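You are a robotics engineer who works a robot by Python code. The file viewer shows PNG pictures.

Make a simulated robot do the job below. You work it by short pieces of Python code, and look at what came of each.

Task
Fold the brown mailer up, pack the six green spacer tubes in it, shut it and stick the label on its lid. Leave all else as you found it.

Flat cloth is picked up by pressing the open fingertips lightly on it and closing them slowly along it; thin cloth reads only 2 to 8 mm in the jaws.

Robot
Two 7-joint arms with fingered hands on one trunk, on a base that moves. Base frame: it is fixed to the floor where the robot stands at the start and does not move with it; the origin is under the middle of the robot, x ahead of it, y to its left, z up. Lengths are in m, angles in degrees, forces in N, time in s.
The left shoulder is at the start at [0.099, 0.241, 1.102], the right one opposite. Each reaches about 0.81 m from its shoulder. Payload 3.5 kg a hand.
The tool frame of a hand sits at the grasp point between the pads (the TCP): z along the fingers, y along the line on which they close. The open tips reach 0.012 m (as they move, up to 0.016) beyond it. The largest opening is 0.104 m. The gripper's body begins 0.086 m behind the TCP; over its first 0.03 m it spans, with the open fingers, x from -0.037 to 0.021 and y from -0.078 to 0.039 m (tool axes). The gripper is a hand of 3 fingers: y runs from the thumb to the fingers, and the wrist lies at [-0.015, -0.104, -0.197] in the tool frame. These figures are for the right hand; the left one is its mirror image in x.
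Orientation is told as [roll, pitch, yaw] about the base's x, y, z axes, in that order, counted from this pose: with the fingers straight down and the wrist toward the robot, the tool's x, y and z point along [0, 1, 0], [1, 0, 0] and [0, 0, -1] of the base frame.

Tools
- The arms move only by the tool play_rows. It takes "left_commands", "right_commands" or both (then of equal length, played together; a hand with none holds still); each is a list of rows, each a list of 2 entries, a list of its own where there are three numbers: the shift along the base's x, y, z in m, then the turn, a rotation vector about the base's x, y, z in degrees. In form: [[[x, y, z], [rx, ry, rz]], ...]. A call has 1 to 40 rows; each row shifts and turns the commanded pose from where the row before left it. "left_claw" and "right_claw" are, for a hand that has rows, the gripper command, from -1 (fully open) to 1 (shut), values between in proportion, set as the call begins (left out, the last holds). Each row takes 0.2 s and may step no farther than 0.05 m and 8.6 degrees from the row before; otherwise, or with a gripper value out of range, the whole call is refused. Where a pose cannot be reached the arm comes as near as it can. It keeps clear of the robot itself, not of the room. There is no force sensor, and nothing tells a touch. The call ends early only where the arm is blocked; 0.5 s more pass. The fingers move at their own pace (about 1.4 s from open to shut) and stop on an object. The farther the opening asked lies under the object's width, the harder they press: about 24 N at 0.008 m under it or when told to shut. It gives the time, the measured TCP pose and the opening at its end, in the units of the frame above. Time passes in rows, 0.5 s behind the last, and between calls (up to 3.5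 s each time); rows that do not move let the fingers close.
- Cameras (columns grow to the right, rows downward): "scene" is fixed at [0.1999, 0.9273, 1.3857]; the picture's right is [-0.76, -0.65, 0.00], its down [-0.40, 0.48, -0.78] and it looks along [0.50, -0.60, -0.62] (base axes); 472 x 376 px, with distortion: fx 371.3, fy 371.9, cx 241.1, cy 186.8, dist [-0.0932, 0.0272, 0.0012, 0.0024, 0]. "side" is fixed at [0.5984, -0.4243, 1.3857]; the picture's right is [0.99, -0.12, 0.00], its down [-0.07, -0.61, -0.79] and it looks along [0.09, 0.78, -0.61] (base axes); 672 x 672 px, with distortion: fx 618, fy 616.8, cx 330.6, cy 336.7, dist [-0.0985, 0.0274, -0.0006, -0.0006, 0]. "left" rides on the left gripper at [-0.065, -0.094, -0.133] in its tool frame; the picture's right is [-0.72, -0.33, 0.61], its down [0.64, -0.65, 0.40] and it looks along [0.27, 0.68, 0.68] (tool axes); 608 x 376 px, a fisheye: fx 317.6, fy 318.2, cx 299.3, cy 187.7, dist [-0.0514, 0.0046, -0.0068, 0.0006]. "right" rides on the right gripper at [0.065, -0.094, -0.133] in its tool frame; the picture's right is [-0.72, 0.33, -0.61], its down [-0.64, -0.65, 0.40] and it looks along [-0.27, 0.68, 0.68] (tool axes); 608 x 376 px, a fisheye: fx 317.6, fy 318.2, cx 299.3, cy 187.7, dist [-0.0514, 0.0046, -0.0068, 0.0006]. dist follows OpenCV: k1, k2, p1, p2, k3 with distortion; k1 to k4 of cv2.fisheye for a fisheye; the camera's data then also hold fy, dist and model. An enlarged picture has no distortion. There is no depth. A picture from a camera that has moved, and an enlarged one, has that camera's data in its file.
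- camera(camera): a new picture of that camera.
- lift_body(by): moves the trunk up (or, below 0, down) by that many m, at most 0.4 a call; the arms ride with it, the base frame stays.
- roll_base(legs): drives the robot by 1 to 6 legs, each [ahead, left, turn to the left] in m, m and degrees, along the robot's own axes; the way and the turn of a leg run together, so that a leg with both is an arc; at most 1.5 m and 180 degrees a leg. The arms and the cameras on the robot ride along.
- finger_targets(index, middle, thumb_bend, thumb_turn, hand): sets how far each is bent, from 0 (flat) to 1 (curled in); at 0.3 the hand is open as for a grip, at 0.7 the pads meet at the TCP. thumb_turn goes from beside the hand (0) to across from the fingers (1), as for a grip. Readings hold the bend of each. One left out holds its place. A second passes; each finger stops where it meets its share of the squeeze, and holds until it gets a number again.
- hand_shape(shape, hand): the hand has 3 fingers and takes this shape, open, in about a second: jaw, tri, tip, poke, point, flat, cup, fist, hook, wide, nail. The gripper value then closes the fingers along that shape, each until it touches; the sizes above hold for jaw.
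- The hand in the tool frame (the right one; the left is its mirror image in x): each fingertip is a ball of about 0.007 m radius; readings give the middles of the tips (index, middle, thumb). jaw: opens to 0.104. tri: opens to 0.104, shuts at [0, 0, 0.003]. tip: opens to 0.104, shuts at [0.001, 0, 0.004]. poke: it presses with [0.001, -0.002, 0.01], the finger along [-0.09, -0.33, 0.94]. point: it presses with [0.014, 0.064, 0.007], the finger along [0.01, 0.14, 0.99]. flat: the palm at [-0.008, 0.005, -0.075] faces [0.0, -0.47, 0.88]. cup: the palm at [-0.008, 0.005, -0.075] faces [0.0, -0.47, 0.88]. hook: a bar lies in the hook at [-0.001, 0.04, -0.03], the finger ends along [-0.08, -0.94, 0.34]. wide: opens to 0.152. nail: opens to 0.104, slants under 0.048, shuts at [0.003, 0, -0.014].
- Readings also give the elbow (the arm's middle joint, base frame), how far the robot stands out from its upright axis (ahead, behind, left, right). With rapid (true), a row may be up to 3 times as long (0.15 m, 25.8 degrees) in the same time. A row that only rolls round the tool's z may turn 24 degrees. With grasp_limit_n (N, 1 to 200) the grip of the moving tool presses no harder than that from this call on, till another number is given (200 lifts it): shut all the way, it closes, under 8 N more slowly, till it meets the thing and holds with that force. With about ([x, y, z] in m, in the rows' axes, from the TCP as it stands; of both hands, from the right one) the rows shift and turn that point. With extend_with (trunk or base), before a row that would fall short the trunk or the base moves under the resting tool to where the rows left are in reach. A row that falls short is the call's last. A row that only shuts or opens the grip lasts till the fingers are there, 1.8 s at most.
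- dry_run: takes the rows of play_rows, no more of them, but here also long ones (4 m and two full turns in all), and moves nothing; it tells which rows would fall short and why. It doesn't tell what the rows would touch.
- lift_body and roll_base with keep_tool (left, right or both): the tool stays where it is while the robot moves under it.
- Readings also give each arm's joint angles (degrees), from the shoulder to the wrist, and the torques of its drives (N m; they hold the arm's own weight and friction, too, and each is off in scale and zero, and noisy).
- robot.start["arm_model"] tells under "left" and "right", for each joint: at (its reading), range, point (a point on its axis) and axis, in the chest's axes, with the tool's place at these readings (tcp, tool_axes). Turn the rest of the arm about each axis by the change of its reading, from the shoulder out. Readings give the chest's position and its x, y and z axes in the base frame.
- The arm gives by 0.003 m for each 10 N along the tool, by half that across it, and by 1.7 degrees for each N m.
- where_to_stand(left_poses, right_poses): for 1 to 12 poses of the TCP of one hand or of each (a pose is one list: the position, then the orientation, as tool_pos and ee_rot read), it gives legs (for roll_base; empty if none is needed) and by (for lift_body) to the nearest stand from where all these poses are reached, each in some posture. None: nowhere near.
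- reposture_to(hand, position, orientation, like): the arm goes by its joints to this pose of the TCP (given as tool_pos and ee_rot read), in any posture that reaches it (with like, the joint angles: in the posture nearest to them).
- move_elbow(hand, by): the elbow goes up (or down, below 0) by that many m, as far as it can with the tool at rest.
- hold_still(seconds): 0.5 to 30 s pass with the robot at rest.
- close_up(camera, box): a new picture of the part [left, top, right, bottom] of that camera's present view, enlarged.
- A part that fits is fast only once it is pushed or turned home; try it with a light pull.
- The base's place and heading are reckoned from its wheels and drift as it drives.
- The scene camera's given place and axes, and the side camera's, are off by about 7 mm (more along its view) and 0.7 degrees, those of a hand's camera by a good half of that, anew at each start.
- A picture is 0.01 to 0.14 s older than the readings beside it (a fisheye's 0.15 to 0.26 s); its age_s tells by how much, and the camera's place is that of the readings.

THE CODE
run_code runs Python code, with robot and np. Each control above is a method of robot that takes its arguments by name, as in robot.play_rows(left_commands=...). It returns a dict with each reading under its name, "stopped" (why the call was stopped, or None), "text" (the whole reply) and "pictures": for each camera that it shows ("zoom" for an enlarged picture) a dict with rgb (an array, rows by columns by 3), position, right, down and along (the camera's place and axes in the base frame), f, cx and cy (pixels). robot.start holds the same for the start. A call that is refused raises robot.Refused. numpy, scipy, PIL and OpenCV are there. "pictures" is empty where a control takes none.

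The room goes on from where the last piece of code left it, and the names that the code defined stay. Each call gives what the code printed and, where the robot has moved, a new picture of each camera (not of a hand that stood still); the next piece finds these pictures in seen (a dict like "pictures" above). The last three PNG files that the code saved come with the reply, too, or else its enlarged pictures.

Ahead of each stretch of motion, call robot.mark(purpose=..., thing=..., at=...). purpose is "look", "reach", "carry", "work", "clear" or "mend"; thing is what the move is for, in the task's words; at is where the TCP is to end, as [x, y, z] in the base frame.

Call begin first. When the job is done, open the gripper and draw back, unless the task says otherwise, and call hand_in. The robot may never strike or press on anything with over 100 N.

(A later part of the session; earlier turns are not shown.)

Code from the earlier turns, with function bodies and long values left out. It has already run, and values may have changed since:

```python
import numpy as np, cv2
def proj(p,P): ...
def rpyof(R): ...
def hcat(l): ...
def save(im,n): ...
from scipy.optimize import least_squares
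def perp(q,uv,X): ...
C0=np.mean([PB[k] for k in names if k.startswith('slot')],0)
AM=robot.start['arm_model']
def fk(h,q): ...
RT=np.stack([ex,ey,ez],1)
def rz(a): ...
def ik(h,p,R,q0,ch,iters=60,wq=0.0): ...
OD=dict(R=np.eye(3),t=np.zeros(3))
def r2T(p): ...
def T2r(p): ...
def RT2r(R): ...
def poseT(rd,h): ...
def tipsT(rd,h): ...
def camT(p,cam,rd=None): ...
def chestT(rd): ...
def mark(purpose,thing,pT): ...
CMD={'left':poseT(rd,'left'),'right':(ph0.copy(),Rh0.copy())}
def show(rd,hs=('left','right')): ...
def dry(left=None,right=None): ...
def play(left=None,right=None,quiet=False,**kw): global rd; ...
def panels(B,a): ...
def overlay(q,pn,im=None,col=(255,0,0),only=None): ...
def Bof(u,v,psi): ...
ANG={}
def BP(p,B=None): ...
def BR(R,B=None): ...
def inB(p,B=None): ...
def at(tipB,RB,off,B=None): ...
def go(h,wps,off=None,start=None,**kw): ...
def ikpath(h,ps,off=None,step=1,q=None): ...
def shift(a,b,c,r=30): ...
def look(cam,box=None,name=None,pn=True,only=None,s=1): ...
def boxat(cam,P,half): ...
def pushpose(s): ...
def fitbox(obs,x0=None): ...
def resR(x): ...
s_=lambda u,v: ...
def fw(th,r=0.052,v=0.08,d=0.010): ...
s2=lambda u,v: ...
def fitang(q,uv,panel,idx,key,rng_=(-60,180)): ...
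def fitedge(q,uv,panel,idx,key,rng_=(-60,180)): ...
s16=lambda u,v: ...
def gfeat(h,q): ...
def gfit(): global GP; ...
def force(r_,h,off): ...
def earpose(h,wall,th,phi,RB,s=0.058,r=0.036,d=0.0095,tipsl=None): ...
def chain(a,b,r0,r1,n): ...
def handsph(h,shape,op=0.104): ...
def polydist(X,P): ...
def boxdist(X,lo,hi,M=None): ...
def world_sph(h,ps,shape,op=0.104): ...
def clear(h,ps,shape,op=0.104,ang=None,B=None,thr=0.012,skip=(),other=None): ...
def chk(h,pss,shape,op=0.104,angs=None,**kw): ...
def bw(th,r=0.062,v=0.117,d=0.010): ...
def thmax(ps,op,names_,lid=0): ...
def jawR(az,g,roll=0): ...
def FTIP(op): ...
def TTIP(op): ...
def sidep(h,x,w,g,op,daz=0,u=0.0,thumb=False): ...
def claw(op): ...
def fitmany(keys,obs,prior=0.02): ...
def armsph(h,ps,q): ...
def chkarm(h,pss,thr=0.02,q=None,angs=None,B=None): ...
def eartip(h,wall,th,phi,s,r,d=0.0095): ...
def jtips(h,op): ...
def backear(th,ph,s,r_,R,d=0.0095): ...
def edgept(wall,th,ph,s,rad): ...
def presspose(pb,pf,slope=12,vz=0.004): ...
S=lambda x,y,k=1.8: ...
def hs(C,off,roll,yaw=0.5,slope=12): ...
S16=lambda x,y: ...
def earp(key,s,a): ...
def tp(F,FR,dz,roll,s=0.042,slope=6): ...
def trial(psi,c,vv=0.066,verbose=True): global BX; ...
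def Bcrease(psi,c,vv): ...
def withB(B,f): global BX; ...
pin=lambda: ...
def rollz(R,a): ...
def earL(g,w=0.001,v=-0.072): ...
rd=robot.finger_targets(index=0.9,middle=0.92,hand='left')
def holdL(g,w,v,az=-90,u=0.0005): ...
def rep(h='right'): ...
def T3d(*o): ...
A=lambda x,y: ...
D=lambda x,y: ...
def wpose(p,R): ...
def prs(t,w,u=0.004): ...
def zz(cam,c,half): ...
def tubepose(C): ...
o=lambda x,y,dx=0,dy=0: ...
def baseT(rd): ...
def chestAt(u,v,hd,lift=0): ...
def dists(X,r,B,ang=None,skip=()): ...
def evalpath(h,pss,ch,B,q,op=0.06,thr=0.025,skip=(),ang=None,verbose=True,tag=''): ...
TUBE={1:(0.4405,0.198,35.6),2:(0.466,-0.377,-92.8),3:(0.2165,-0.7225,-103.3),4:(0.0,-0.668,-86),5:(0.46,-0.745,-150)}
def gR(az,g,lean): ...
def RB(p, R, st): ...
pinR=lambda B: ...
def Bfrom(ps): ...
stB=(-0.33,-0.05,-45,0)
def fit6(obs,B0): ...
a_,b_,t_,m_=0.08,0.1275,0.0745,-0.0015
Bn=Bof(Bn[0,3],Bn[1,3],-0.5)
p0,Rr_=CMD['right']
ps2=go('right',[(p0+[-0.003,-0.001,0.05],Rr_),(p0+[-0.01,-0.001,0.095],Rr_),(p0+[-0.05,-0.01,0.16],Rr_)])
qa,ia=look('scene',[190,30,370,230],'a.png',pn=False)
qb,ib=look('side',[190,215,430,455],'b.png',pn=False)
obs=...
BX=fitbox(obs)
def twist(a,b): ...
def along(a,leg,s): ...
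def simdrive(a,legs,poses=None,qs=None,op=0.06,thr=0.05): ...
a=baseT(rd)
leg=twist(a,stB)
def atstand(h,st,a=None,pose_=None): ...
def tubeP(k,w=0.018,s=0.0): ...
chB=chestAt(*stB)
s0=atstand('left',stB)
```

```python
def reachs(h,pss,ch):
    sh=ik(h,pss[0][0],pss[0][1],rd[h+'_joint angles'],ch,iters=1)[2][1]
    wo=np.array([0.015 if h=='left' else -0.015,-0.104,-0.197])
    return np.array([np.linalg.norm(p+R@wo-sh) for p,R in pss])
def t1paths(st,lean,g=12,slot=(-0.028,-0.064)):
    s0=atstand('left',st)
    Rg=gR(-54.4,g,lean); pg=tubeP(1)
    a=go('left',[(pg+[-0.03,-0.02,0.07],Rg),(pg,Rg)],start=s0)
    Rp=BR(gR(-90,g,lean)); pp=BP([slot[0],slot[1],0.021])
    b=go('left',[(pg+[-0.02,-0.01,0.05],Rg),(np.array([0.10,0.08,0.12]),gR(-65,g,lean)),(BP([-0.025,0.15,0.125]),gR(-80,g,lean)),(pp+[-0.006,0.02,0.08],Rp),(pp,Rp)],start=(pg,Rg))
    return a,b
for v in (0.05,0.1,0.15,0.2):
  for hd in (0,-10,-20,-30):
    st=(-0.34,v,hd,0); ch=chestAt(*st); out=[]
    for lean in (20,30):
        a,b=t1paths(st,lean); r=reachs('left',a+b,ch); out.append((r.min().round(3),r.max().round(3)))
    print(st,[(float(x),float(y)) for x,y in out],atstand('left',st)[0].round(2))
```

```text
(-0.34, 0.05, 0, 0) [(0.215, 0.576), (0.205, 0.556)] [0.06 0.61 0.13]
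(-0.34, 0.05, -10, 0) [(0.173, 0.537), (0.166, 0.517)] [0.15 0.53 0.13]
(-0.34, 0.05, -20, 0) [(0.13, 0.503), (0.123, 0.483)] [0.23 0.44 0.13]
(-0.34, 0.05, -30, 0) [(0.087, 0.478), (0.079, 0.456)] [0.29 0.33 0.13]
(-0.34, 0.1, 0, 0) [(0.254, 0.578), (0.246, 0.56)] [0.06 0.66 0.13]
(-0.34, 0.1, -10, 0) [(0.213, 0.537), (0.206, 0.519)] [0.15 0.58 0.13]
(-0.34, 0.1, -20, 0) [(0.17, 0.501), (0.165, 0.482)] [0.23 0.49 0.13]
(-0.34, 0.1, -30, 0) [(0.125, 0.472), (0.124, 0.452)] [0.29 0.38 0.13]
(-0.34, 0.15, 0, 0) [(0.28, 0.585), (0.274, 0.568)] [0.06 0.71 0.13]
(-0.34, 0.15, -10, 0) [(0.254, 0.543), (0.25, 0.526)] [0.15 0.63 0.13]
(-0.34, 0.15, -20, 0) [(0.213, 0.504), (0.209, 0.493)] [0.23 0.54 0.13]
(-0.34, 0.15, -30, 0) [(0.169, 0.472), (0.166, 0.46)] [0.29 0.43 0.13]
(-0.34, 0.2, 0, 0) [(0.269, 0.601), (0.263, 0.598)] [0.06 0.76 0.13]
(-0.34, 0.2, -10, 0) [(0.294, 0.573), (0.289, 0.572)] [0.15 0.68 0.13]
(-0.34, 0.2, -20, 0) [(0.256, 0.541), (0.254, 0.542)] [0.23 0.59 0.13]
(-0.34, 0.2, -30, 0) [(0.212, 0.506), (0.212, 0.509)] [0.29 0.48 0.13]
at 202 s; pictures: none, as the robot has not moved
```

```python
stA=(-0.34,0.18,-15,0); chA=chestAt(*stA)
legA=twist(baseT(rd),stA); print(legA); simdrive(baseT(rd),[legA])
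for lean,g,slot in ((20,12,(-0.028,-0.064)),(25,12,(-0.024,-0.06)),(20,16,(-0.028,-0.06))):
    a,b=t1paths(stA,lean,g,slot)
    q,_,_=evalpath('left',a,chA,BX,rd['left_joint angles'],op=0.06,tag='pick')
    qp=q.copy()
    q,_,_=evalpath('left',b,chA,BX,q,op=0.03,tag='place')
    evalpath('left',b[-1:],chA,BX,q,op=0.045,tag='open')
q=qp
for i,(p,R) in enumerate(b):
    q,e,pts=ik('left',p,R,q,chA,wq=0.3); print(i,p.round(3),q.round(0),round(e,4),pts[3].round(2))
print(AM['left']['range'])
```

```text
[0.13085418475157462, 0.013844590867450298, -13.96073637995166]
left ends [0.191 0.616 0.13 ] {}
right ends [-0.081 -0.43   0.177] {}
max u -0.34
pick q [-65.0, 146.0, 34.0, 66.0, 136.0, 0.0, -33.0] e 0.1343 wr [0.319 0.381 0.179] el [0.11 0.47 0.33] reach 0.518 {'table': (3, 'thumb', 21)}
place q [-65.0, 146.0, 24.0, 132.0, -49.0, -111.0, -171.0] e 0.6725 wr [0.023 0.324 0.11 ] el [0.1  0.48 0.33] reach 0.288 {'dL': (21, 'middle', 12), 'F': (7, 'index', 23), 'oR': (12, 'middle', 23), 'sR': (5, 'middle', 23), 'iR': (3, 'middle', 23), 'base': (5, 'thumb', 23), 'table': (9, 'thumb', 23)}
open q [-65.0, 146.0, 24.0, 132.0, -47.0, -110.0, -171.0] e 0.671 wr [0.025 0.321 0.112] el [0.1  0.48 0.33] reach 0.289 {'base': (4, 'thumb', 0), 'F': (7, 'index', 0), 'oR': (9, 'middle', 0), 'sR': (1, 'middle', 0), 'iR': (0, 'middle', 0), 'table': (7, 'thumb', 0)}
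pick q [-62.0, 146.0, 28.0, 71.0, 163.0, 8.0, -59.0] e 0.1546 wr [0.305 0.388 0.171] el [0.1  0.47 0.34] reach 0.505 {'table': (3, 'thumb', 21)}
place q [-65.0, 146.0, 96.0, 143.0, 163.0, 114.0, -165.0] e 0.7618 wr [-0.03   0.216  0.368] el [0.1  0.46 0.36] reach 0.24 {'dL': (22, 'middle', 12), 'F': (4, 'index', 23), 'oR': (16, 'middle', 23), 'sR': (9, 'middle', 23), 'iR': (7, 'middle', 23), 'base': (6, 'thumb', 23), 'table': (9, 'thumb', 23)}
open q [-65.0, 146.0, 96.0, 143.0, 163.0, 114.0, -162.0] e 0.7533 wr [-0.03   0.215  0.366] el [0.1  0.46 0.36] reach 0.24 {'base': (4, 'thumb', 0), 'F': (4, 'index', 0), 'oR': (13, 'middle', 0), 'sR': (5, 'middle', 0), 'iR': (4, 'middle', 0), 'table': (8, 'thumb', 0)}
pick q [-65.0, 146.0, 43.0, 65.0, 132.0, 0.0, -37.0] e 0.1024 wr [0.326 0.352 0.208] el [0.11 0.47 0.34] reach 0.519 {'table': (1, 'thumb', 21)}
place q [-65.0, 146.0, 94.0, 143.0, 163.0, 114.0, -149.0] e 0.7722 wr [-0.028  0.215  0.359] el [0.1  0.46 0.36] reach 0.24 {'dL': (24, 'middle', 12), 'F': (7, 'index', 23), 'sR': (11, 'middle', 23), 'iR': (11, 'middle', 23), 'base': (4, 'thumb', 23), 'oR': (20, 'middle', 23), 'table': (7, 'thumb', 23)}
open q [-65.0, 146.0, 91.0, 143.0, 163.0, 114.0, -143.0] e 0.7293 wr [-0.026  0.214  0.349] el [0.1  0.46 0.36] reach 0.24 {'base': (2, 'thumb', 0), 'F': (7, 'index', 0), 'oR': (16, 'middle', 0), 'sR': (7, 'middle', 0), 'iR': (7, 'middle', 0), 'table': (6, 'thumb', 0)}
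0 [0.434 0.194 0.041] [-63. 146.  36.  70. 134.   2. -34.] 0.0804 [0.1  0.47 0.34]
1 [0.418 0.187 0.069] [-55. 146.  31.  77. 151.   5. -46.] 0.0863 [0.1  0.48 0.38]
2 [0.395 0.178 0.08 ] [-51. 146.  29.  84. 163.   7. -57.] 0.0782 [0.09 0.48 0.39]
3 [0.365 0.169 0.09 ] [-46. 146.  26.  93. 163.  12. -56.] 0.0774 [0.08 0.48 0.41]
4 [0.33  0.159 0.097] [-41. 146.  24. 102. 163.  17. -55.] 0.0761 [0.07 0.48 0.43]
5 [0.29  0.148 0.104] [-37. 146.  23. 111. 163.  23. -56.] 0.0736 [0.06 0.49 0.45]
6 [0.249 0.136 0.109] [-34. 146.  23. 119. 163.  29. -58.] 0.073 [0.05 0.49 0.46]
7 [0.207 0.123 0.113] [-31. 146.  25. 127. 163.  35. -61.] 0.0818 [0.05 0.49 0.47]
8 [0.167 0.109 0.116] [-29. 146.  29. 135. 163.  43. -64.] 0.1056 [0.04 0.49 0.48]
9 [0.129 0.094 0.119] [-28. 146.  35. 142. 163.  50. -68.] 0.1431 [0.04 0.49 0.48]
10 [0.095 0.078 0.12 ] [-27. 146.  42. 143. 163.  60. -77.] 0.2345 [0.03 0.49 0.49]
11 [0.06  0.058 0.122] [ -61.  146.   78.  143.  163.   89. -112.] 0.339 [0.1  0.46 0.38]
12 [0.022 0.035 0.123] [ -65.  146.  146.  143.  163.  114. -171.] 0.7158 [0.1  0.47 0.38]
13 [-0.013  0.009  0.124] [ -65.  146.  146.  143.  163.  114. -171.] 0.7343 [0.1  0.47 0.38]
14 [-0.041 -0.019  0.125] [ -65.  146.  135.  143.  163.  114. -171.] 0.7093 [0.1  0.47 0.38]
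15 [-0.056 -0.048  0.125] [ -65.  146.  129.  143.  163.  114. -171.] 0.7065 [0.1  0.47 0.38]
16 [-0.058 -0.081  0.125] [ -65.  146.  124.  143.  163.  114. -171.] 0.7047 [0.1  0.47 0.37]
17 [-0.058 -0.124  0.122] [ -65.  146.  119.  143.  163.  114. -171.] 0.7085 [0.1  0.47 0.37]
18 [-0.058 -0.17   0.118] [ -65.  146.  114.  143.  163.  114. -171.] 0.7214 [0.1  0.46 0.37]
19 [-0.058 -0.212  0.112] [ -65.  146.  111.  143.  163.  114. -171.] 0.7392 [0.1  0.46 0.37]
20 [-0.058 -0.242  0.104] [ -65.  146.  109.  143.  163.  114. -171.] 0.7558 [0.1  0.46 0.37]
21 [-0.058 -0.257  0.088] [ -65.  146.  107.  143.  163.  114. -171.] 0.7667 [0.1  0.46 0.37]
22 [-0.055 -0.267  0.047] [ -65.  146.  102.  143.  163.  114. -167.] 0.7722 [0.1  0.46 0.36]
23 [-0.052 -0.269  0.021] [ -65.  146.   94.  143.  163.  114. -149.] 0.7428 [0.1  0.46 0.36]
[[-66.0, 170.0], [-23.0, 147.0], [-147.0, 147.0], [2.0, 144.0], [-164.0, 164.0], [-115.0, 115.0], [-172.0, 172.0]]
at 202 s; pictures: none, as the robot has not moved
```

```python
a,b=t1paths(stA,20)
q=rd['left_joint angles']; print(q,r2T(rd['left_elbow']))
for i,(p,R) in enumerate(a):
    q,e,pts=ik('left',p,R,q,chA,wq=0.3); print(i,p.round(3),q.round(0),round(e,4),'el',pts[3].round(2),'wr',pts[5].round(2),'sh',pts[1].round(2))
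p,R,pts,ax=fk('left',[0,0,0,0,0,0,0]); print(np.round(ax,2))
for q2 in (0,60,90,120,146):
    p,R,pts,ax=fk('left',[0,q2,0,0,0,0,0]); print(q2,np.round(ax[0]@ax[2],2),np.round(pts[3]-pts[1],2))
print(atstand('left',stA)[1].round(2))
```

```text
[52.8, 124.4, -65.6, 115.7, 130.7, -13.5, -43.4] [-0.4524  0.6875  0.4238]
0 [0.199 0.59  0.13 ] [ 43. 125. -59. 119. 128.  -8. -37.] 0.0 el [-0.18  0.66  0.44] wr [0.06 0.63 0.3 ] sh [-0.18  0.39  0.3 ]
1 [0.212 0.542 0.13 ] [ 24. 130. -46. 123. 128.   3. -29.] 0.0 el [-0.14  0.63  0.48] wr [0.07 0.59 0.3 ] sh [-0.18  0.39  0.3 ]
2 [0.225 0.498 0.129] [ 10. 136. -35. 126. 133.  12. -26.] 0.0 el [-0.09  0.59  0.51] wr [0.09 0.55 0.3 ] sh [-0.18  0.39  0.3 ]
3 [0.238 0.457 0.129] [ -0. 143. -27. 127. 139.  18. -26.] 0.0 el [-0.06  0.55  0.52] wr [0.1  0.51 0.3 ] sh [-0.18  0.39  0.3 ]
4 [0.251 0.418 0.128] [ -6. 146. -19. 127. 148.  20. -30.] 0.0013 el [-0.04  0.53  0.52] wr [0.11 0.47 0.3 ] sh [-0.18  0.39  0.3 ]
5 [0.264 0.383 0.127] [-11. 146. -11. 126. 161.  20. -40.] 0.0041 el [-0.02  0.52  0.52] wr [0.13 0.44 0.29] sh [-0.18  0.39  0.3 ]
6 [0.276 0.351 0.126] [-15. 146.  -5. 124. 163.  21. -40.] 0.0143 el [-0.    0.52  0.51] wr [0.14 0.42 0.29] sh [-0.18  0.39  0.3 ]
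7 [0.288 0.322 0.124] [-19. 146.  -1. 121. 163.  22. -39.] 0.0249 el [0.01 0.51 0.5 ] wr [0.15 0.41 0.28] sh [-0.18  0.39  0.3 ]
8 [0.3   0.295 0.122] [-23. 146.   2. 118. 163.  22. -38.] 0.0368 el [0.02 0.51 0.49] wr [0.17 0.4  0.27] sh [-0.18  0.39  0.3 ]
9 [0.312 0.272 0.12 ] [-26. 146.   5. 114. 163.  21. -38.] 0.0505 el [0.03 0.5  0.48] wr [0.18 0.39 0.27] sh [-0.18  0.39  0.3 ]
10 [0.324 0.251 0.118] [-29. 146.   7. 111. 163.  20. -38.] 0.0657 el [0.04 0.5  0.47] wr [0.19 0.39 0.26] sh [-0.18  0.39  0.3 ]
11 [0.336 0.233 0.115] [-31. 146.   9. 107. 163.  19. -39.] 0.0815 el [0.05 0.5  0.46] wr [0.2  0.39 0.26] sh [-0.18  0.39  0.3 ]
12 [0.347 0.217 0.112] [-34. 146.  11. 104. 163.  18. -39.] 0.0967 el [0.05 0.49 0.45] wr [0.22 0.39 0.26] sh [-0.18  0.39  0.3 ]
13 [0.359 0.204 0.108] [-36. 146.  12. 100. 163.  16. -40.] 0.1105 el [0.06 0.49 0.45] wr [0.23 0.38 0.25] sh [-0.18  0.39  0.3 ]
14 [0.37  0.194 0.105] [-39. 146.  14.  96. 163.  14. -41.] 0.1219 el [0.07 0.49 0.44] wr [0.24 0.38 0.25] sh [-0.18  0.39  0.3 ]
15 [0.381 0.186 0.101] [-41. 146.  16.  93. 163.  12. -42.] 0.13 el [0.07 0.49 0.43] wr [0.26 0.38 0.24] sh [-0.18  0.39  0.3 ]
16 [0.392 0.181 0.096] [-44. 146.  18.  89. 163.  10. -44.] 0.1343 el [0.08 0.49 0.42] wr [0.27 0.38 0.24] sh [-0.18  0.39  0.3 ]
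17 [0.403 0.178 0.091] [-47. 146.  21.  84. 163.   7. -46.] 0.1342 el [0.08 0.48 0.41] wr [0.28 0.38 0.24] sh [-0.18  0.39  0.3 ]
18 [0.414 0.178 0.085] [-50. 146.  24.  80. 163.   4. -48.] 0.1328 el [0.09 0.48 0.4 ] wr [0.29 0.38 0.24] sh [-0.18  0.39  0.3 ]
19 [0.425 0.183 0.064] [-54. 146.  26.  75. 160.   3. -48.] 0.1311 el [0.1  0.48 0.38] wr [0.3  0.38 0.22] sh [-0.18  0.39  0.3 ]
20 [0.435 0.192 0.034] [-61. 146.  30.  70. 149.   2. -43.] 0.1244 el [0.1  0.47 0.35] wr [0.31 0.38 0.19] sh [-0.18  0.39  0.3 ]
21 [0.441 0.198 0.018] [-65. 146.  34.  66. 136.   0. -33.] 0.1168 el [0.11 0.47 0.33] wr [0.32 0.38 0.18] sh [-0.18  0.39  0.3 ]
[[ 0. -1.  0.]
 [ 1.  0.  0.]
 [ 0. -0.  1.]
 [-0. -1.  0.]
 [ 0.  0.  1.]
 [-0. -1.  0.]
 [ 0.  0.  1.]]
0 0.0 [ 0.03  0.   -0.3 ]
60 0.87 [ 0.03  0.26 -0.15]
90 1.0 [0.03 0.3  0.  ]
120 0.87 [0.03 0.26 0.15]
146 0.56 [0.03 0.17 0.25]
[[ 0.41  0.87  0.27]
 [ 0.89 -0.45  0.1 ]
 [ 0.21  0.2  -0.96]]
at 202 s; pictures: none, as the robot has not moved
```

```python
def postures(h,p,R,ch,n=60,seed=0):
    rng=np.random.default_rng(seed); lo,hi=np.array(AM[h]['range']).T; out=[]
    for _ in range(n):
        q0=rng.uniform(lo*0.7+hi*0.0,hi*0.8); q0[1]=rng.uniform(0,85); q0[0]=rng.uniform(0,130); q0[3]=80
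        q,e,pts=ik(h,p,R,q0,ch,iters=80)
        if e<5e-4 and q[1]<88 and all(np.abs(q-o[0]).max()>10 for o in out): out.append((q,pts[3]))
    return sorted(out,key=lambda o:o[1][2])
def track(h,pss,ch,q,wq=0.3):
    Q=[];E=[];P=[]
    for p,R in pss:
        q,e,pts=ik(h,p,R,q,ch,wq=wq); Q.append(q);E.append(e);P.append(pts)
    return np.array(Q),np.array(E),np.array(P)
lean=22;g=13
Rg=gR(-54.4,g,lean); pg=tubeP(1); pre=(pg+[-0.035,-0.015,0.085],Rg)
a,b=t1paths(stA,lean,g,(-0.026,-0.061)); a2=go('left',[(pg,Rg)],start=pre)
for q0,el in postures('left',*pre,chA):
    Q,E_,P=track('left',a2+b,chA,q0)
    print(q0.round(0),el.round(2),'emax',E_.max().round(4),'elmin',P[:,3,2].min().round(2),'end',Q[-1].round(0),P[-1,3].round(2))
```

```text
[  60.   -1.    3.   81. -163.   78.  132.] [0.05 0.32 0.12] emax 0.1552 elmin 0.05 end [  53.  -22.  -72.   67. -163.   60.  171.] [-0.04  0.21  0.1 ]
[ 60.  -5.   7.  81.  14. -79. -52.] [0.04 0.31 0.12] emax 0.1375 elmin 0.03 end [ 73. -22. -90.  65.  21. -56.  25.] [0.01 0.19 0.17]
[ 60.   6.  -6.  81.  24. -75. -41.] [0.06 0.35 0.12] emax 0.1375 elmin 0.04 end [ 73. -22. -90.  65.  21. -56.  25.] [0.01 0.19 0.17]
[  63.   18.  -22.   81. -145.   69.  151.] [0.07 0.4  0.14] emax 0.1552 elmin 0.05 end [  53.  -22.  -72.   67. -163.   60.  171.] [-0.04  0.21  0.1 ]
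[ 67. -22.  32.  81.  -5. -81. -72.] [0.03 0.23 0.15] emax 0.1375 elmin 0.03 end [ 73. -22. -90.  65.  21. -56.  25.] [0.01 0.19 0.17]
[ 66.  24. -32.  81.  41. -64. -22.] [0.08 0.43 0.15] emax 0.1375 elmin 0.09 end [ 73. -22. -90.  65.  21. -56.  25.] [0.01 0.19 0.17]
[ 72.  30. -44.  81.  46. -59. -16.] [0.09 0.45 0.18] emax 0.1375 elmin 0.12 end [ 73. -22. -90.  65.  21. -56.  25.] [0.01 0.19 0.17]
[  73.   31.  -47.   81. -132.   57.  166.] [0.09 0.46 0.19] emax 0.1552 elmin 0.05 end [  53.  -22.  -72.   67. -163.   60.  171.] [-0.04  0.21  0.1 ]
[  79.   35.  -57.   81. -128.   52.  171.] [0.09 0.47 0.21] emax 0.1552 elmin 0.05 end [  53.  -22.  -72.   67. -163.   60.  171.] [-0.04  0.21  0.1 ]
[ 84.  37. -66.  81.  55. -48.  -5.] [0.1  0.48 0.23] emax 0.1375 elmin 0.17 end [ 73. -22. -90.  65.  21. -56.  25.] [0.01 0.19 0.17]
[ 90.  39. -77.  81.  58. -44.  -1.] [0.1  0.49 0.25] emax 0.1375 elmin 0.17 end [ 73. -22. -90.  65.  21. -56.  25.] [0.01 0.19 0.17]
[ 97.  39. -87.  81.  61. -39.   3.] [0.1  0.49 0.28] emax 0.1375 elmin 0.17 end [ 73. -22. -90.  65.  21. -56.  25.] [0.01 0.19 0.17]
[ 104.   39. -100.   81.   64.  -33.    9.] [0.1  0.49 0.3 ] emax 0.1375 elmin 0.17 end [ 73. -22. -90.  65.  21. -56.  25.] [0.01 0.19 0.17]
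[ 105.   39. -101.   81. -116.   33. -171.] [0.1  0.49 0.31] emax 0.138 elmin 0.19 end [  78.  -22.  -95.   65. -155.   54. -149.] [0.02 0.19 0.19]
[ 111.   38. -111.   81. -114.   28. -166.] [0.1  0.48 0.33] emax 0.138 elmin 0.19 end [  78.  -22.  -95.   65. -155.   54. -149.] [0.02 0.19 0.19]
[ 129.   26. -145.   81.   61.   -9.   43.] [0.1  0.43 0.4 ] emax 0.1375 elmin 0.17 end [ 73. -22. -90.  65.  21. -56.  25.] [0.01 0.19 0.17]
at 202 s; pictures: none, as the robot has not moved
```

```python
def t1b(lean,g,slot):
    Rg=gR(-54.4,g,lean); pg=tubeP(1); pre=(pg+[-0.035,-0.015,0.085],Rg)
    Rp=BR(gR(-90,g,lean)); pp=BP([slot[0],slot[1],0.021])
    a=go('left',[(pg+[-0.008,-0.005,0.03],Rg),(pg,Rg)],start=pre)
    b=go('left',[(pg+[-0.02,-0.01,0.045],Rg),(np.array([0.11,0.075,0.115]),gR(-65,g,lean)),(BP([0.01,0.17,0.12]),gR(-80,g,lean)),(pp+[-0.012,0.008,0.085],Rp),(pp,Rp)],start=(pg,Rg))
    return pre,a,b
pre,a,b=t1b(22,10,(0.03,0.066))
for st in [(-0.34,v,hd,0) for v in (0.12,0.15,0.18) for hd in (-8,-15,-20)]:
    ch=chestAt(*st); r=reachs('left',a+b,ch)
    q0=ik('left',*pre,[84,37,-66,81,55,-48,-5],ch)[0]
    Q,E_,P=track('left',a+b,ch,q0)
    print(st,'reach',r.min().round(3),r.max().round(3),'emax',E_.max().round(4),'elmin',P[:,3,2].min().round(2),'qmin',Q.min(0).round(0),'qmax',Q.max(0).round(0))
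st=(-0.34,0.16,-14,0); ch=chestAt(*st); q0=ik('left',*pre,[84,37,-66,81,55,-48,-5],ch)[0]
q,_,_=evalpath('left',a,ch,BX,q0,op=0.06,tag='pick'); q,_,_=evalpath('left',b,ch,BX,q,op=0.03,tag='place'); evalpath('left',b[-1:],ch,BX,q,op=0.045,tag='open');
```

```text
(-0.34, 0.12, -8, 0) reach 0.251 0.545 emax 0.0 elmin 0.17 qmin [ 76.  -7. -92.  53.  25. -93. -33.] qmax [ 85.  40. -68. 141.  70. -38.  39.]
(-0.34, 0.12, -15, 0) reach 0.223 0.517 emax 0.0249 elmin 0.2 qmin [ 77.   0. -97.  66.  23. -94. -23.] qmax [ 92.  51. -66. 143.  66. -38.  51.]
(-0.34, 0.12, -20, 0) reach 0.201 0.499 emax 0.0583 elmin 0.2 qmin [ 75.   5. -97.  74.  22. -98. -18.] qmax [ 93.  60. -64. 143.  64. -37.  55.]
(-0.34, 0.15, -8, 0) reach 0.277 0.549 emax 0.0 elmin 0.17 qmin [ 77. -12. -92.  51.  26. -92. -30.] qmax [ 86.  34. -68. 135.  67. -37.  38.]
(-0.34, 0.15, -15, 0) reach 0.247 0.521 emax 0.0 elmin 0.17 qmin [ 76.  -5. -91.  65.  23. -98. -19.] qmax [ 84.  46. -67. 141.  62. -38.  42.]
(-0.34, 0.15, -20, 0) reach 0.226 0.502 emax 0.0204 elmin 0.19 qmin [ 76.   1. -95.  73.  23. -98. -14.] qmax [ 90.  54. -65. 143.  60. -38.  52.]
(-0.34, 0.18, -8, 0) reach 0.301 0.555 emax 0.0 elmin 0.18 qmin [ 77. -17. -92.  47.  27. -91. -28.] qmax [ 86.  29. -69. 129.  64. -37.  38.]
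(-0.34, 0.18, -15, 0) reach 0.273 0.526 emax 0.0 elmin 0.17 qmin [ 77. -10. -90.  62.  24. -97. -16.] qmax [ 85.  40. -68. 136.  59. -39.  41.]
(-0.34, 0.18, -20, 0) reach 0.252 0.507 emax 0.0 elmin 0.17 qmin [  76.   -5.  -90.   71.   22. -101.  -11.] qmax [ 84.  49. -66. 140.  56. -39.  44.]
pick q [79.0, 32.0, -68.0, 62.0, 61.0, -38.0, -20.0] e 0.0 wr [0.318 0.279 0.187] el [0.09 0.44 0.2 ] reach 0.526 {'table': (4, 'thumb', 2)}
place q [76.0, -6.0, -91.0, 101.0, 23.0, -66.0, 29.0] e 0.0 wr [-0.057 -0.006  0.19 ] el [0.06 0.25 0.17] reach 0.413 {'dL': (16, 'middle', 11), 'sL': (-4, 'thumb', 19), 'iL': (-4, 'thumb', 19), 'oL': (2, 'thumb', 19), 'base': (6, 'thumb', 19), 'table': (10, 'thumb', 19)}
open q [76.0, -6.0, -91.0, 101.0, 23.0, -66.0, 29.0] e 0.0 wr [-0.057 -0.006  0.19 ] el [0.06 0.25 0.17] reach 0.413 {'base': (5, 'thumb', 0), 'oL': (1, 'thumb', 0), 'sL': (-6, 'thumb', 0), 'iL': (-6, 'thumb', 0), 'table': (8, 'thumb', 0)}
at 202 s; pictures: none, as the robot has not moved
```

```python
stA=(-0.34,0.17,-14,0); chA=chestAt(*stA)
for lean,g,slot in ((22,0,(0.03,0.066)),(22,-5,(0.03,0.068)),(22,-10,(0.03,0.07)),(28,-5,(0.033,0.068))):
    pre,a,b=t1b(lean,g,slot); print(lean,g,slot)
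    q0=ik('left',*pre,[84,37,-66,81,55,-48,-5],chA)[0]
    q,_,_=evalpath('left',a,chA,BX,q0,op=0.06,tag='pick'); q,_,_=evalpath('left',b,chA,BX,q,op=0.03,tag='place'); evalpath('left',b[-1:],chA,BX,q,op=0.045,tag='open');
```

```text
22 0 (0.03, 0.066)
pick q [84.0, 24.0, -70.0, 54.0, 58.0, -48.0, -16.0] e 0.0 wr [0.331 0.248 0.207] el [0.1  0.41 0.22] reach 0.543 {'table': (6, 'index', 2)}
place q [84.0, -14.0, -93.0, 91.0, 35.0, -71.0, 30.0] e 0.0 wr [-0.063 -0.039  0.21 ] el [0.05 0.22 0.21] reach 0.446 {'dL': (12, 'middle', 11), 'sL': (6, 'thumb', 19), 'iL': (6, 'thumb', 19), 'oL': (15, 'thumb', 19), 'base': (6, 'index', 19), 'table': (9, 'index', 19)}
open q [84.0, -14.0, -93.0, 91.0, 35.0, -71.0, 30.0] e 0.0 wr [-0.063 -0.039  0.21 ] el [0.05 0.22 0.21] reach 0.446 {'base': (6, 'index', 0), 'oL': (13, 'thumb', 0), 'sL': (4, 'thumb', 0), 'iL': (4, 'thumb', 0), 'table': (9, 'index', 0)}
22 -5 (0.03, 0.068)
pick q [86.0, 20.0, -72.0, 48.0, 58.0, -53.0, -17.0] e 0.0 wr [0.339 0.232 0.214] el [0.11 0.39 0.23] reach 0.553 {'table': (3, 'index', 2)}
place q [87.0, -17.0, -94.0, 87.0, 40.0, -73.0, 30.0] e 0.0 wr [-0.066 -0.055  0.217] el [0.05 0.2  0.22] reach 0.459 {'dL': (11, 'middle', 11), 'sL': (10, 'thumb', 19), 'iL': (10, 'thumb', 19), 'oL': (19, 'thumb', 19), 'base': (4, 'index', 19), 'table': (7, 'index', 19)}
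open q [87.0, -17.0, -94.0, 87.0, 40.0, -73.0, 30.0] e 0.0 wr [-0.066 -0.055  0.217] el [0.05 0.2  0.22] reach 0.459 {'base': (3, 'index', 0), 'oL': (16, 'thumb', 0), 'sL': (8, 'thumb', 0), 'iL': (8, 'thumb', 0), 'table': (7, 'index', 0)}
22 -10 (0.03, 0.07)
pick q [89.0, 15.0, -73.0, 40.0, 58.0, -56.0, -19.0] e 0.0 wr [0.347 0.216 0.221] el [0.11 0.36 0.24] reach 0.565 {'table': (0, 'index', 2)}
place q [89.0, -21.0, -95.0, 83.0, 45.0, -76.0, 29.0] e 0.0 wr [-0.068 -0.071  0.224] el [0.04 0.19 0.24] reach 0.473 {'dL': (8, 'middle', 11), 'sL': (14, 'thumb', 19), 'iL': (14, 'thumb', 19), 'oL': (23, 'thumb', 19), 'base': (2, 'index', 19), 'table': (6, 'index', 19)}
open q [89.0, -21.0, -95.0, 83.0, 45.0, -76.0, 29.0] e 0.0 wr [-0.068 -0.071  0.224] el [0.04 0.19 0.24] reach 0.473 {'base': (1, 'index', 0), 'oL': (17, 'thumb', 0), 'sL': (12, 'thumb', 0), 'iL': (8, 'thumb', 0), 'table': (5, 'index', 0)}
28 -5 (0.033, 0.068)
pick q [85.0, 21.0, -74.0, 54.0, 49.0, -52.0, -10.0] e 0.0 wr [0.322 0.22  0.207] el [0.11 0.4  0.22] reach 0.542 {'table': (3, 'index', 2)}
place q [87.0, -19.0, -96.0, 88.0, 35.0, -77.0, 31.0] e 0.0 wr [-0.083 -0.055  0.21 ] el [0.04 0.2  0.22] reach 0.457 {'dL': (8, 'middle', 11), 'sL': (9, 'thumb', 19), 'iL': (9, 'thumb', 19), 'oL': (18, 'thumb', 19), 'base': (4, 'index', 19), 'table': (7, 'index', 19)}
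open q [86.0, -19.0, -96.0, 88.0, 35.0, -77.0, 31.0] e 0.0 wr [-0.083 -0.055  0.21 ] el [0.04 0.2  0.22] reach 0.457 {'base': (3, 'index', 0), 'B': (24, 'middle', 0), 'oL': (16, 'thumb', 0), 'sL': (7, 'thumb', 0), 'iL': (7, 'thumb', 0), 'table': (6, 'index', 0)}
at 202 s; pictures: none, as the robot has not moved
```

```python
stA=(-0.34,0.165,-15.5,0)
def refresh():
    for h in('left','right'): CMD[h]=poseT(rd,h)
legA=twist(baseT(rd),stA); print(legA)
mark('reach','green spacer tube 1',atstand('left',stA)[0])
rd=robot.roll_base(legs=[[round(x,4) for x in legA]])
print(rd['stopped'],rd['t'],baseT(rd)); refresh(); show(rd)
print(list(rd['pictures'].keys()))
```

```text
[0.13297936058012194, -0.0004654845969739824, -14.46073637995166]
None 203.5 (np.float64(-0.34430426330322195), np.float64(0.16695349671155615), -15.239263620048343)
left T [0.1927 0.598  0.1285] err [0. 0. 0.] rot [0. 0. 0.] w 0.0588 q [53, 124, -66, 116, 131, -13, -43]
   tips [[0.2234, 0.5761, 0.1308], [0.2302, 0.5908, 0.1348], [0.16, 0.6158, 0.1185]] bend [0.47, 0.47, 0.49, 1.0] tq [1.73, 9.19, 5.39, -1.21, 0.1, 0.56, 0.1]
right T [-0.0864 -0.4451  0.1772] err [0. 0. 0.] rot [0. 0. 0.] w 0.0358 q [61, 114, -56, 98, 147, -66, -137]
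   tips [[-0.0851, -0.4226, 0.1659], [-0.073, -0.4226, 0.176], [-0.0879, -0.4698, 0.1797]] bend [0.57, 0.57, 0.56, 1.0] tq [1.37, 10.28, 5.11, -1.64, 0.57, -0.02, -0.02]
[]
at 203 s; pictures: scene, right, left, side
```

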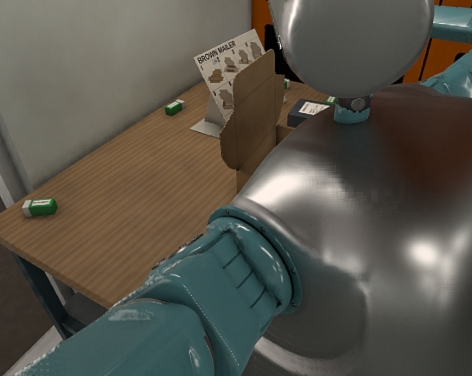

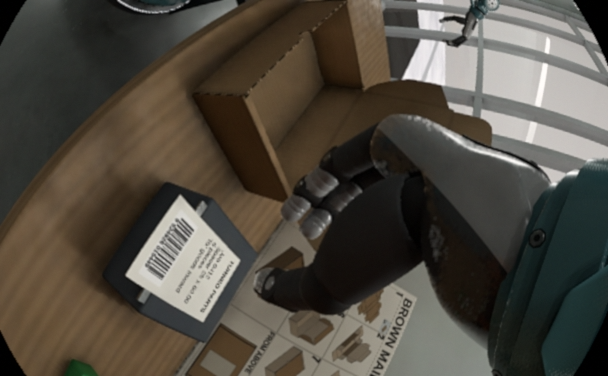

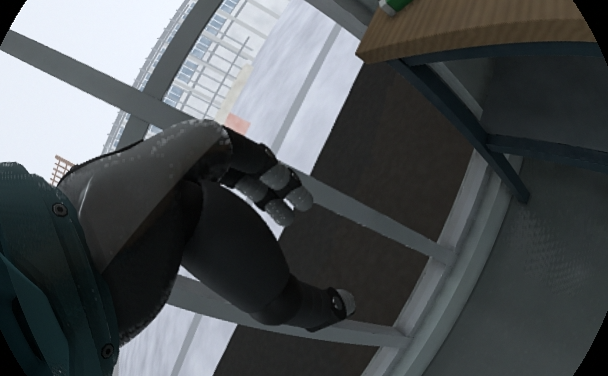

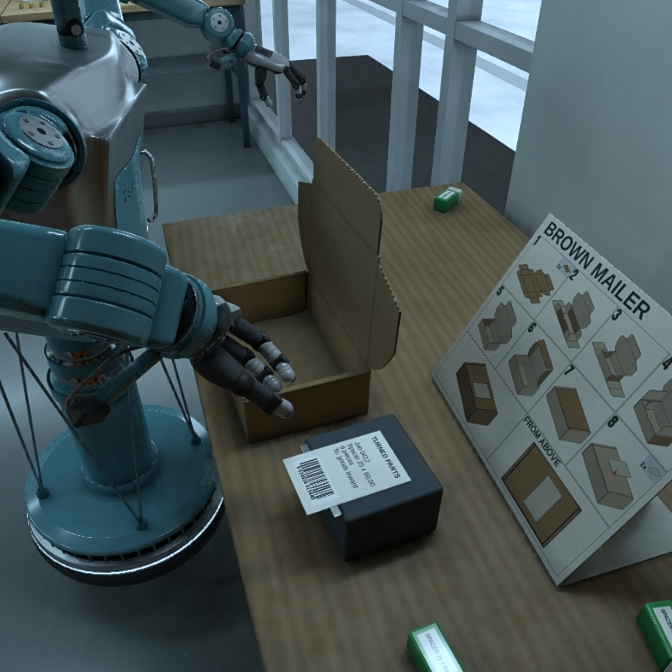

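```python
LAB=np.array([(0.0329,-0.4294,0.073),(0.0378,-0.505,0.073),(-0.0769,-0.513,0.073),(-0.0817,-0.4371,0.073)])
def dots(q,im,P,col=(255,0,0),r=3):
    im=np.ascontiguousarray(im).copy()
    for p in P:
        uv=np.ravel(proj(q,np.array(p,float)))[:2]
        if np.all(np.isfinite(uv)) and abs(uv).max()<5000: cv2.circle(im,(int(round(uv[0]*16)),int(round(uv[1]*16))),r*16,col,1,cv2.LINE_AA,4)
    return im
qr,ir=look('right',[90,0,420,340],pn=True); ir=dots(qr,ir,LAB); save(ir,'a.png')
q1,i1=zz('side',(275,385),56); i1=dots(q1,i1,tipsT(rd,'right'),r=5)
q2,i2=zz('side',(285,90),56); i2=dots(q2,i2,tipsT(rd,'left'),r=5)
save(hcat([i1,i2]),'b.png')
```

```text
at 203 s; pictures: a.png, b.png
```

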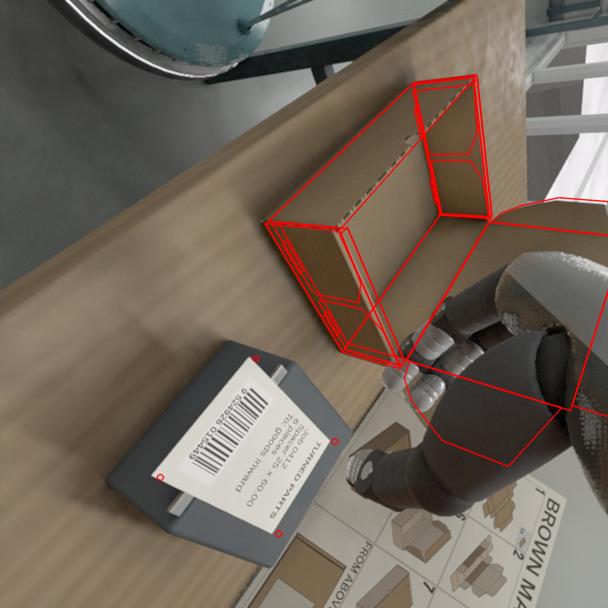

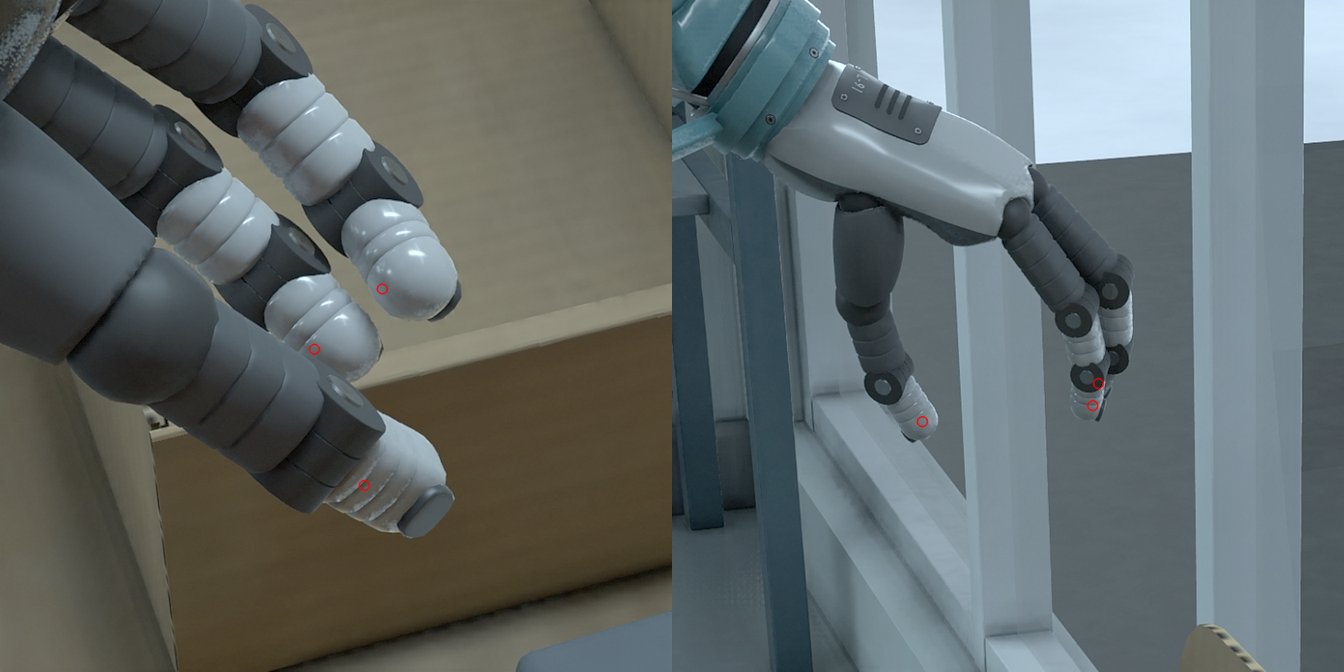

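```python
def fitOD(fx=(),hd=(),apply=True):
    c=np.array([*baseT(rd)[:2],0.])
    D=lambda x,p:rz(x[2])@(np.array(p,float)-c)+c+[x[0],x[1],0]
    Di=lambda x,p:rz(-x[2])@(np.array(p,float)-c-[x[0],x[1],0])+c
    def res(x): return np.concatenate([perp(q,uv,D(x,P))*1000 for q,uv,P in fx]+[perp(q,uv,Di(x,P))*1000 for q,uv,P in hd]+[np.array([x[0]*1000/20,x[1]*1000/20,x[2]/2])])
    s=least_squares(res,np.zeros(3),x_scale=[.001,.001,.1]); x=s.x
    print('delta mm,deg',(x*[1000,1000,1]).round(2),'rms',np.sqrt(2*s.cost/(len(fx)+len(hd))).round(2),np.linalg.norm(s.fun[:-3].reshape(-1,3),axis=1).round(1))
    if apply:
        o=D(x,r2T(np.zeros(3))); OD['R']=rz(x[2])@OD['R']; OD['t']=o@RT.T+C0
        for h in CMD: CMD[h]=(D(x,CMD[h][0]),rz(x[2])@CMD[h][1])
        print('base',np.round(baseT(rd),4))
    return x
tr,tl=tipsT(rd,'right'),tipsT(rd,'left')
fx=[(q1,(340,340),tr[0]),(q1,(416,278),tr[1]),(q1,(404,483),tr[2]),(q2,(1088-672,404),tl[0]),(q2,(919-672,421),tl[2])]
hd=[(qr,(251,357),LAB[3]),(qr,(151,476),LAB[2]),(qr,(274,532),LAB[1]),(qr,(331,439),LAB[0]),(qr,(262,222),BP((-a_,-b_,m_))),(qr,(334,230),BP((-a_,-b_,t_))),(qr,(473,76),BP((-a_,b_,t_))),(qr,(413,85),BP((-a_,b_,m_)))]
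fitOD(fx,(),False); fitOD((),hd,False)
x=fitOD(fx,hd)
print(np.abs(poseT(rd,'left')[0]-CMD['left'][0]).max())
lean,g=24,0
pre,a,b=t1b(lean,g,(0.03,0.066)); ch=chestT(rd)
q0=ik('left',*pre,[86,33,-70,75,55,-52,-8],ch)[0]; print(q0.round(0))
q,_,_=evalpath('left',a,ch,BX,q0,op=0.06,tag='pick'); q,_,_=evalpath('left',b,ch,BX,q,op=0.03,tag='place')
qs=np.array(rd['left_joint angles'])
for s in np.linspace(0,1,9):
    p,R,pts,ax=fk('left',qs+(q0-qs)*s); print((ch[0]+ch[1]@p).round(3),(ch[0]+ch[1]@pts[3]).round(2))
```

```text
delta mm,deg [ 1.59 -1.72  0.37] rms 0.78 [1.1 0.7 1.1 0.3 0.4]
delta mm,deg [-4.41 -2.48  0.75] rms 2.35 [0.7 0.6 1.9 2.1 1.4 1.8 5.1 1.9]
delta mm,deg [ 0.36 -0.45  0.33] rms 2.48 [0.9 2.3 2.8 0.8 1.4 0.9 0.6 1.2 1.4 2.  1.6 5.5 4.6]
base [ -0.3439   0.1665 -14.9132]
2.498001805406602e-16
[ 90.  32. -71.  75.  54. -62.  -4.]
pick q [84.0, 27.0, -72.0, 59.0, 55.0, -48.0, -13.0] e 0.0 wr [0.326 0.244 0.204] el [0.11 0.42 0.22] reach 0.534 {'table': (6, 'index', 2)}
place q [85.0, -13.0, -94.0, 94.0, 33.0, -73.0, 32.0] e 0.0 wr [-0.07  -0.039  0.207] el [0.06 0.21 0.21] reach 0.438 {'dL': (11, 'middle', 11), 'sL': (6, 'thumb', 19), 'iL': (6, 'thumb', 19), 'oL': (15, 'thumb', 19), 'base': (5, 'index', 19), 'table': (9, 'index', 19)}
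[0.19  0.602 0.128] [-0.2   0.65  0.42]
[0.219 0.567 0.096] [-0.16  0.67  0.37]
[0.249 0.526 0.07 ] [-0.12  0.67  0.33]
[0.281 0.479 0.05 ] [-0.08  0.66  0.29]
[0.313 0.427 0.039] [-0.03  0.63  0.26]
[0.344 0.37  0.038] [0.01 0.6  0.25]
[0.371 0.31  0.048] [0.05 0.55 0.24]
[0.393 0.247 0.07 ] [0.09 0.5  0.24]
[0.405 0.183 0.103] [0.11 0.44 0.25]
at 203 s; pictures: none, as the robot has not moved
```

```python
def repost(h,ps,like):
    global rd
    rd=robot.reposture_to(hand=h,position=[float(v) for v in T2r(ps[0])],orientation=[float(v) for v in rpyof(RT2r(ps[1]))],like=[float(v) for v in like])
    print(rd['stopped'],rd['t']); CMD[h]=(np.array(ps[0]),np.array(ps[1])); show(rd,[h]); print('elbow',r2T(rd[h+'_elbow']).round(3))
print(rpyof(RT2r(CMD['left'][1])),rd['left_ee_rot'])
Rg=gR(-54.4,g,lean); pg=tubeP(1); pre=(pg+[-0.04,-0.012,0.105],Rg)
q0=ik('left',*pre,[90,33,-71,77,54,-63,-4],ch)[0]; print(q0.round(0))
mark('reach','green spacer tube 1',pg)
repost('left',pre,q0)
```

```text
[ 12.1 -11.7 -16.2] [12.1, -11.7, -16.2]
[ 92.  33. -70.  77.  55. -64.  -4.]
None 207.5
left T [0.4011 0.1862 0.1224] err [ 0.6  0.2 -0.6] rot [ 0.1 -0.  -0.1] w 0.0588 q [93, 34, -72, 77, 57, -64, -3]
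   tips [[0.4195, 0.1538, 0.116], [0.4317, 0.1625, 0.1235], [0.3794, 0.218, 0.1203]] bend [0.47, 0.47, 0.49, 1.0] tq [14.54, 0.71, 5.69, 1.24, -0.26, 0.48, 0.1]
elbow [0.11  0.446 0.267]
at 208 s; pictures: scene, left, side
```

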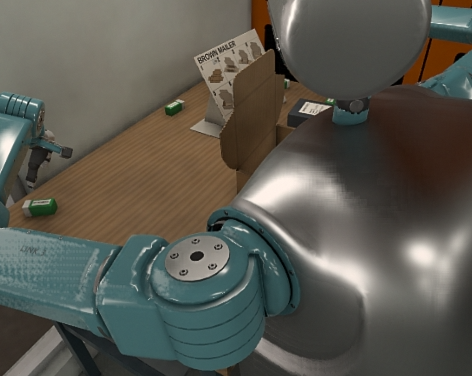

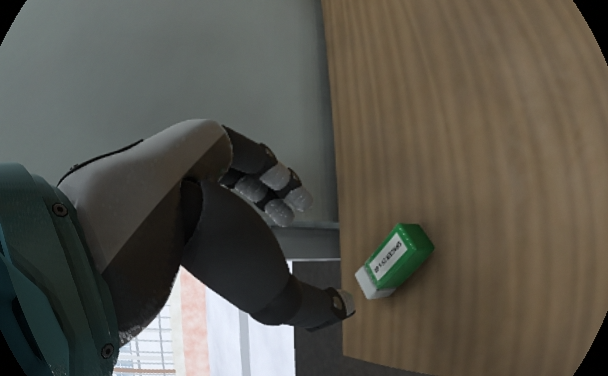

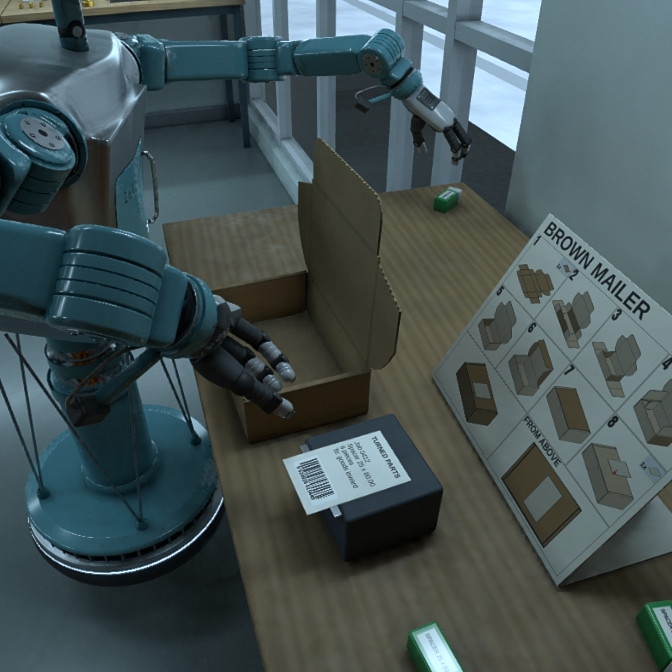

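```python
def tubeV(t,w0=-0.002,L=0.073,W=0.030):
    u,v,ax=t[:3]; R=rz(ax)
    return np.array([np.array([u,v,w0+W/2])+R@np.array([a*L/2,b*W/2,c*W/2]) for a in(-1,1) for b in(-1,1) for c in(-1,1)])
def drawtube(q,im,t,col=(255,0,0),**kw):
    im=np.ascontiguousarray(im).copy(); U=proj(q,tubeV(t,**kw))
    for i in range(8):
        for j in (1,2,4):
            if not i&j: cv2.line(im,tuple(int(x*16) for x in U[i]),tuple(int(x*16) for x in U[i|j]),col,1,cv2.LINE_AA,4)
    return im
def lookP(cam,P,half):
    q=camT(robot.camera(camera=cam)['pictures'][cam],cam,rd); c=proj(q,P)[0]
    H_,W_={'scene':(376,472),'side':(672,672)}.get(cam,(376,608))
    x=min(max(c[0],half),W_-half); y=min(max(c[1],half),H_-half)
    return look(cam,[int(x-half),int(y-half),int(x+half),int(y+half)],pn=False)
Q={}
ims=[]
for cam,half in(('left',70),('scene',35),('side',56)):
    Q[cam],im=lookP(cam,tubeP(1),half); ims.append(drawtube(Q[cam],im,TUBE[1])); print(im.shape)
save(hcat(ims),'a.png')
```

```text
(608, 608, 3)
(376, 472, 3)
(672, 672, 3)
at 208 s; pictures: a.png
```

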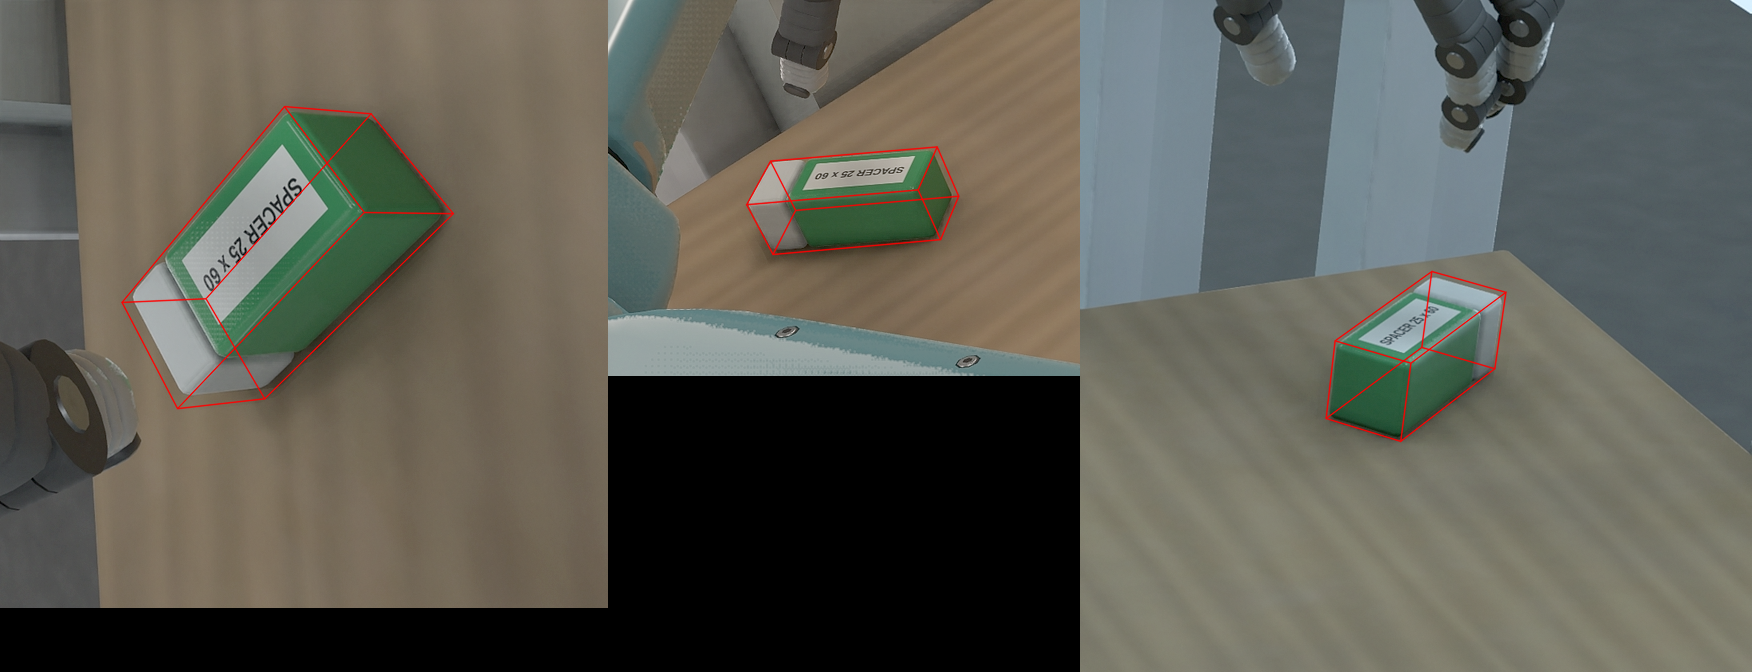

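```python
pg=tubeP(1,0.017,-0.003)
a=go('left',[(pg+[-0.008,-0.005,0.035],Rg),(pg,Rg)])
play(left=a,quiet=True)
play(left=[CMD['left']],left_claw=1,grasp_limit_n=16)
Rp=BR(gR(-90,g,lean)); pp=BP([0.028,0.066,0.0215])
b=go('left',[(pg+[-0.02,-0.01,0.045],Rg),(np.array([0.11,0.085,0.118]),gR(-65,g,lean)),(BP([0.0,0.18,0.122]),gR(-80,g,lean)),(pp+[-0.014,0.004,0.09],Rp)])
c=go('left',[(pp,Rp)],start=b[-1])
evalpath('left',b+c,chestT(rd),BX,rd['left_joint angles'],op=0.03,tag='place')
dry(left=b+c)
Q['left'],im=lookP('left',tubeP(1),110); save(drawtube(Q['left'],im,TUBE[1]),'a.png')
```

```text
left T [0.4378 0.1962 0.0161] err [-0.3 -0.1 -0.9] rot [ 0.1 -0.  -0.1] w 0.0244 q [84, 28, -72, 60, 55, -49, -12]
   tips [[0.4446, 0.18, 0.0097], [0.4578, 0.1888, 0.0166], [0.4262, 0.2149, 0.0137]] bend [0.62, 0.62, 0.58, 1.0] tq [15.1, 1.06, 5.4, 1.62, -0.22, 0.63, 0.05]
place q [86.0, -13.0, -95.0, 94.0, 34.0, -73.0, 33.0] e 0.0 wr [-0.072 -0.039  0.208] el [0.06 0.21 0.21] reach 0.436 {'dL': (16, 'middle', 11), 'sL': (6, 'thumb', 20), 'iL': (6, 'thumb', 20), 'oL': (15, 'thumb', 20), 'base': (6, 'index', 20), 'table': (9, 'index', 20)}
DRY: left hand would fall short: row 13, 14 (row 13: the arm would meet the robot's body; short by 0.044 m and 3.0 degrees; another posture of the arm reaches the last pose; with extend_with the robot looks for a place from which the rows are in reach)
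left fingertips at the last pose, as now bent (base frame): [[0.619, 0.315, 0.817], [0.634, 0.317, 0.824], [0.614, 0.354, 0.82]]
at 211 s; pictures: scene, left, side, a.png
```

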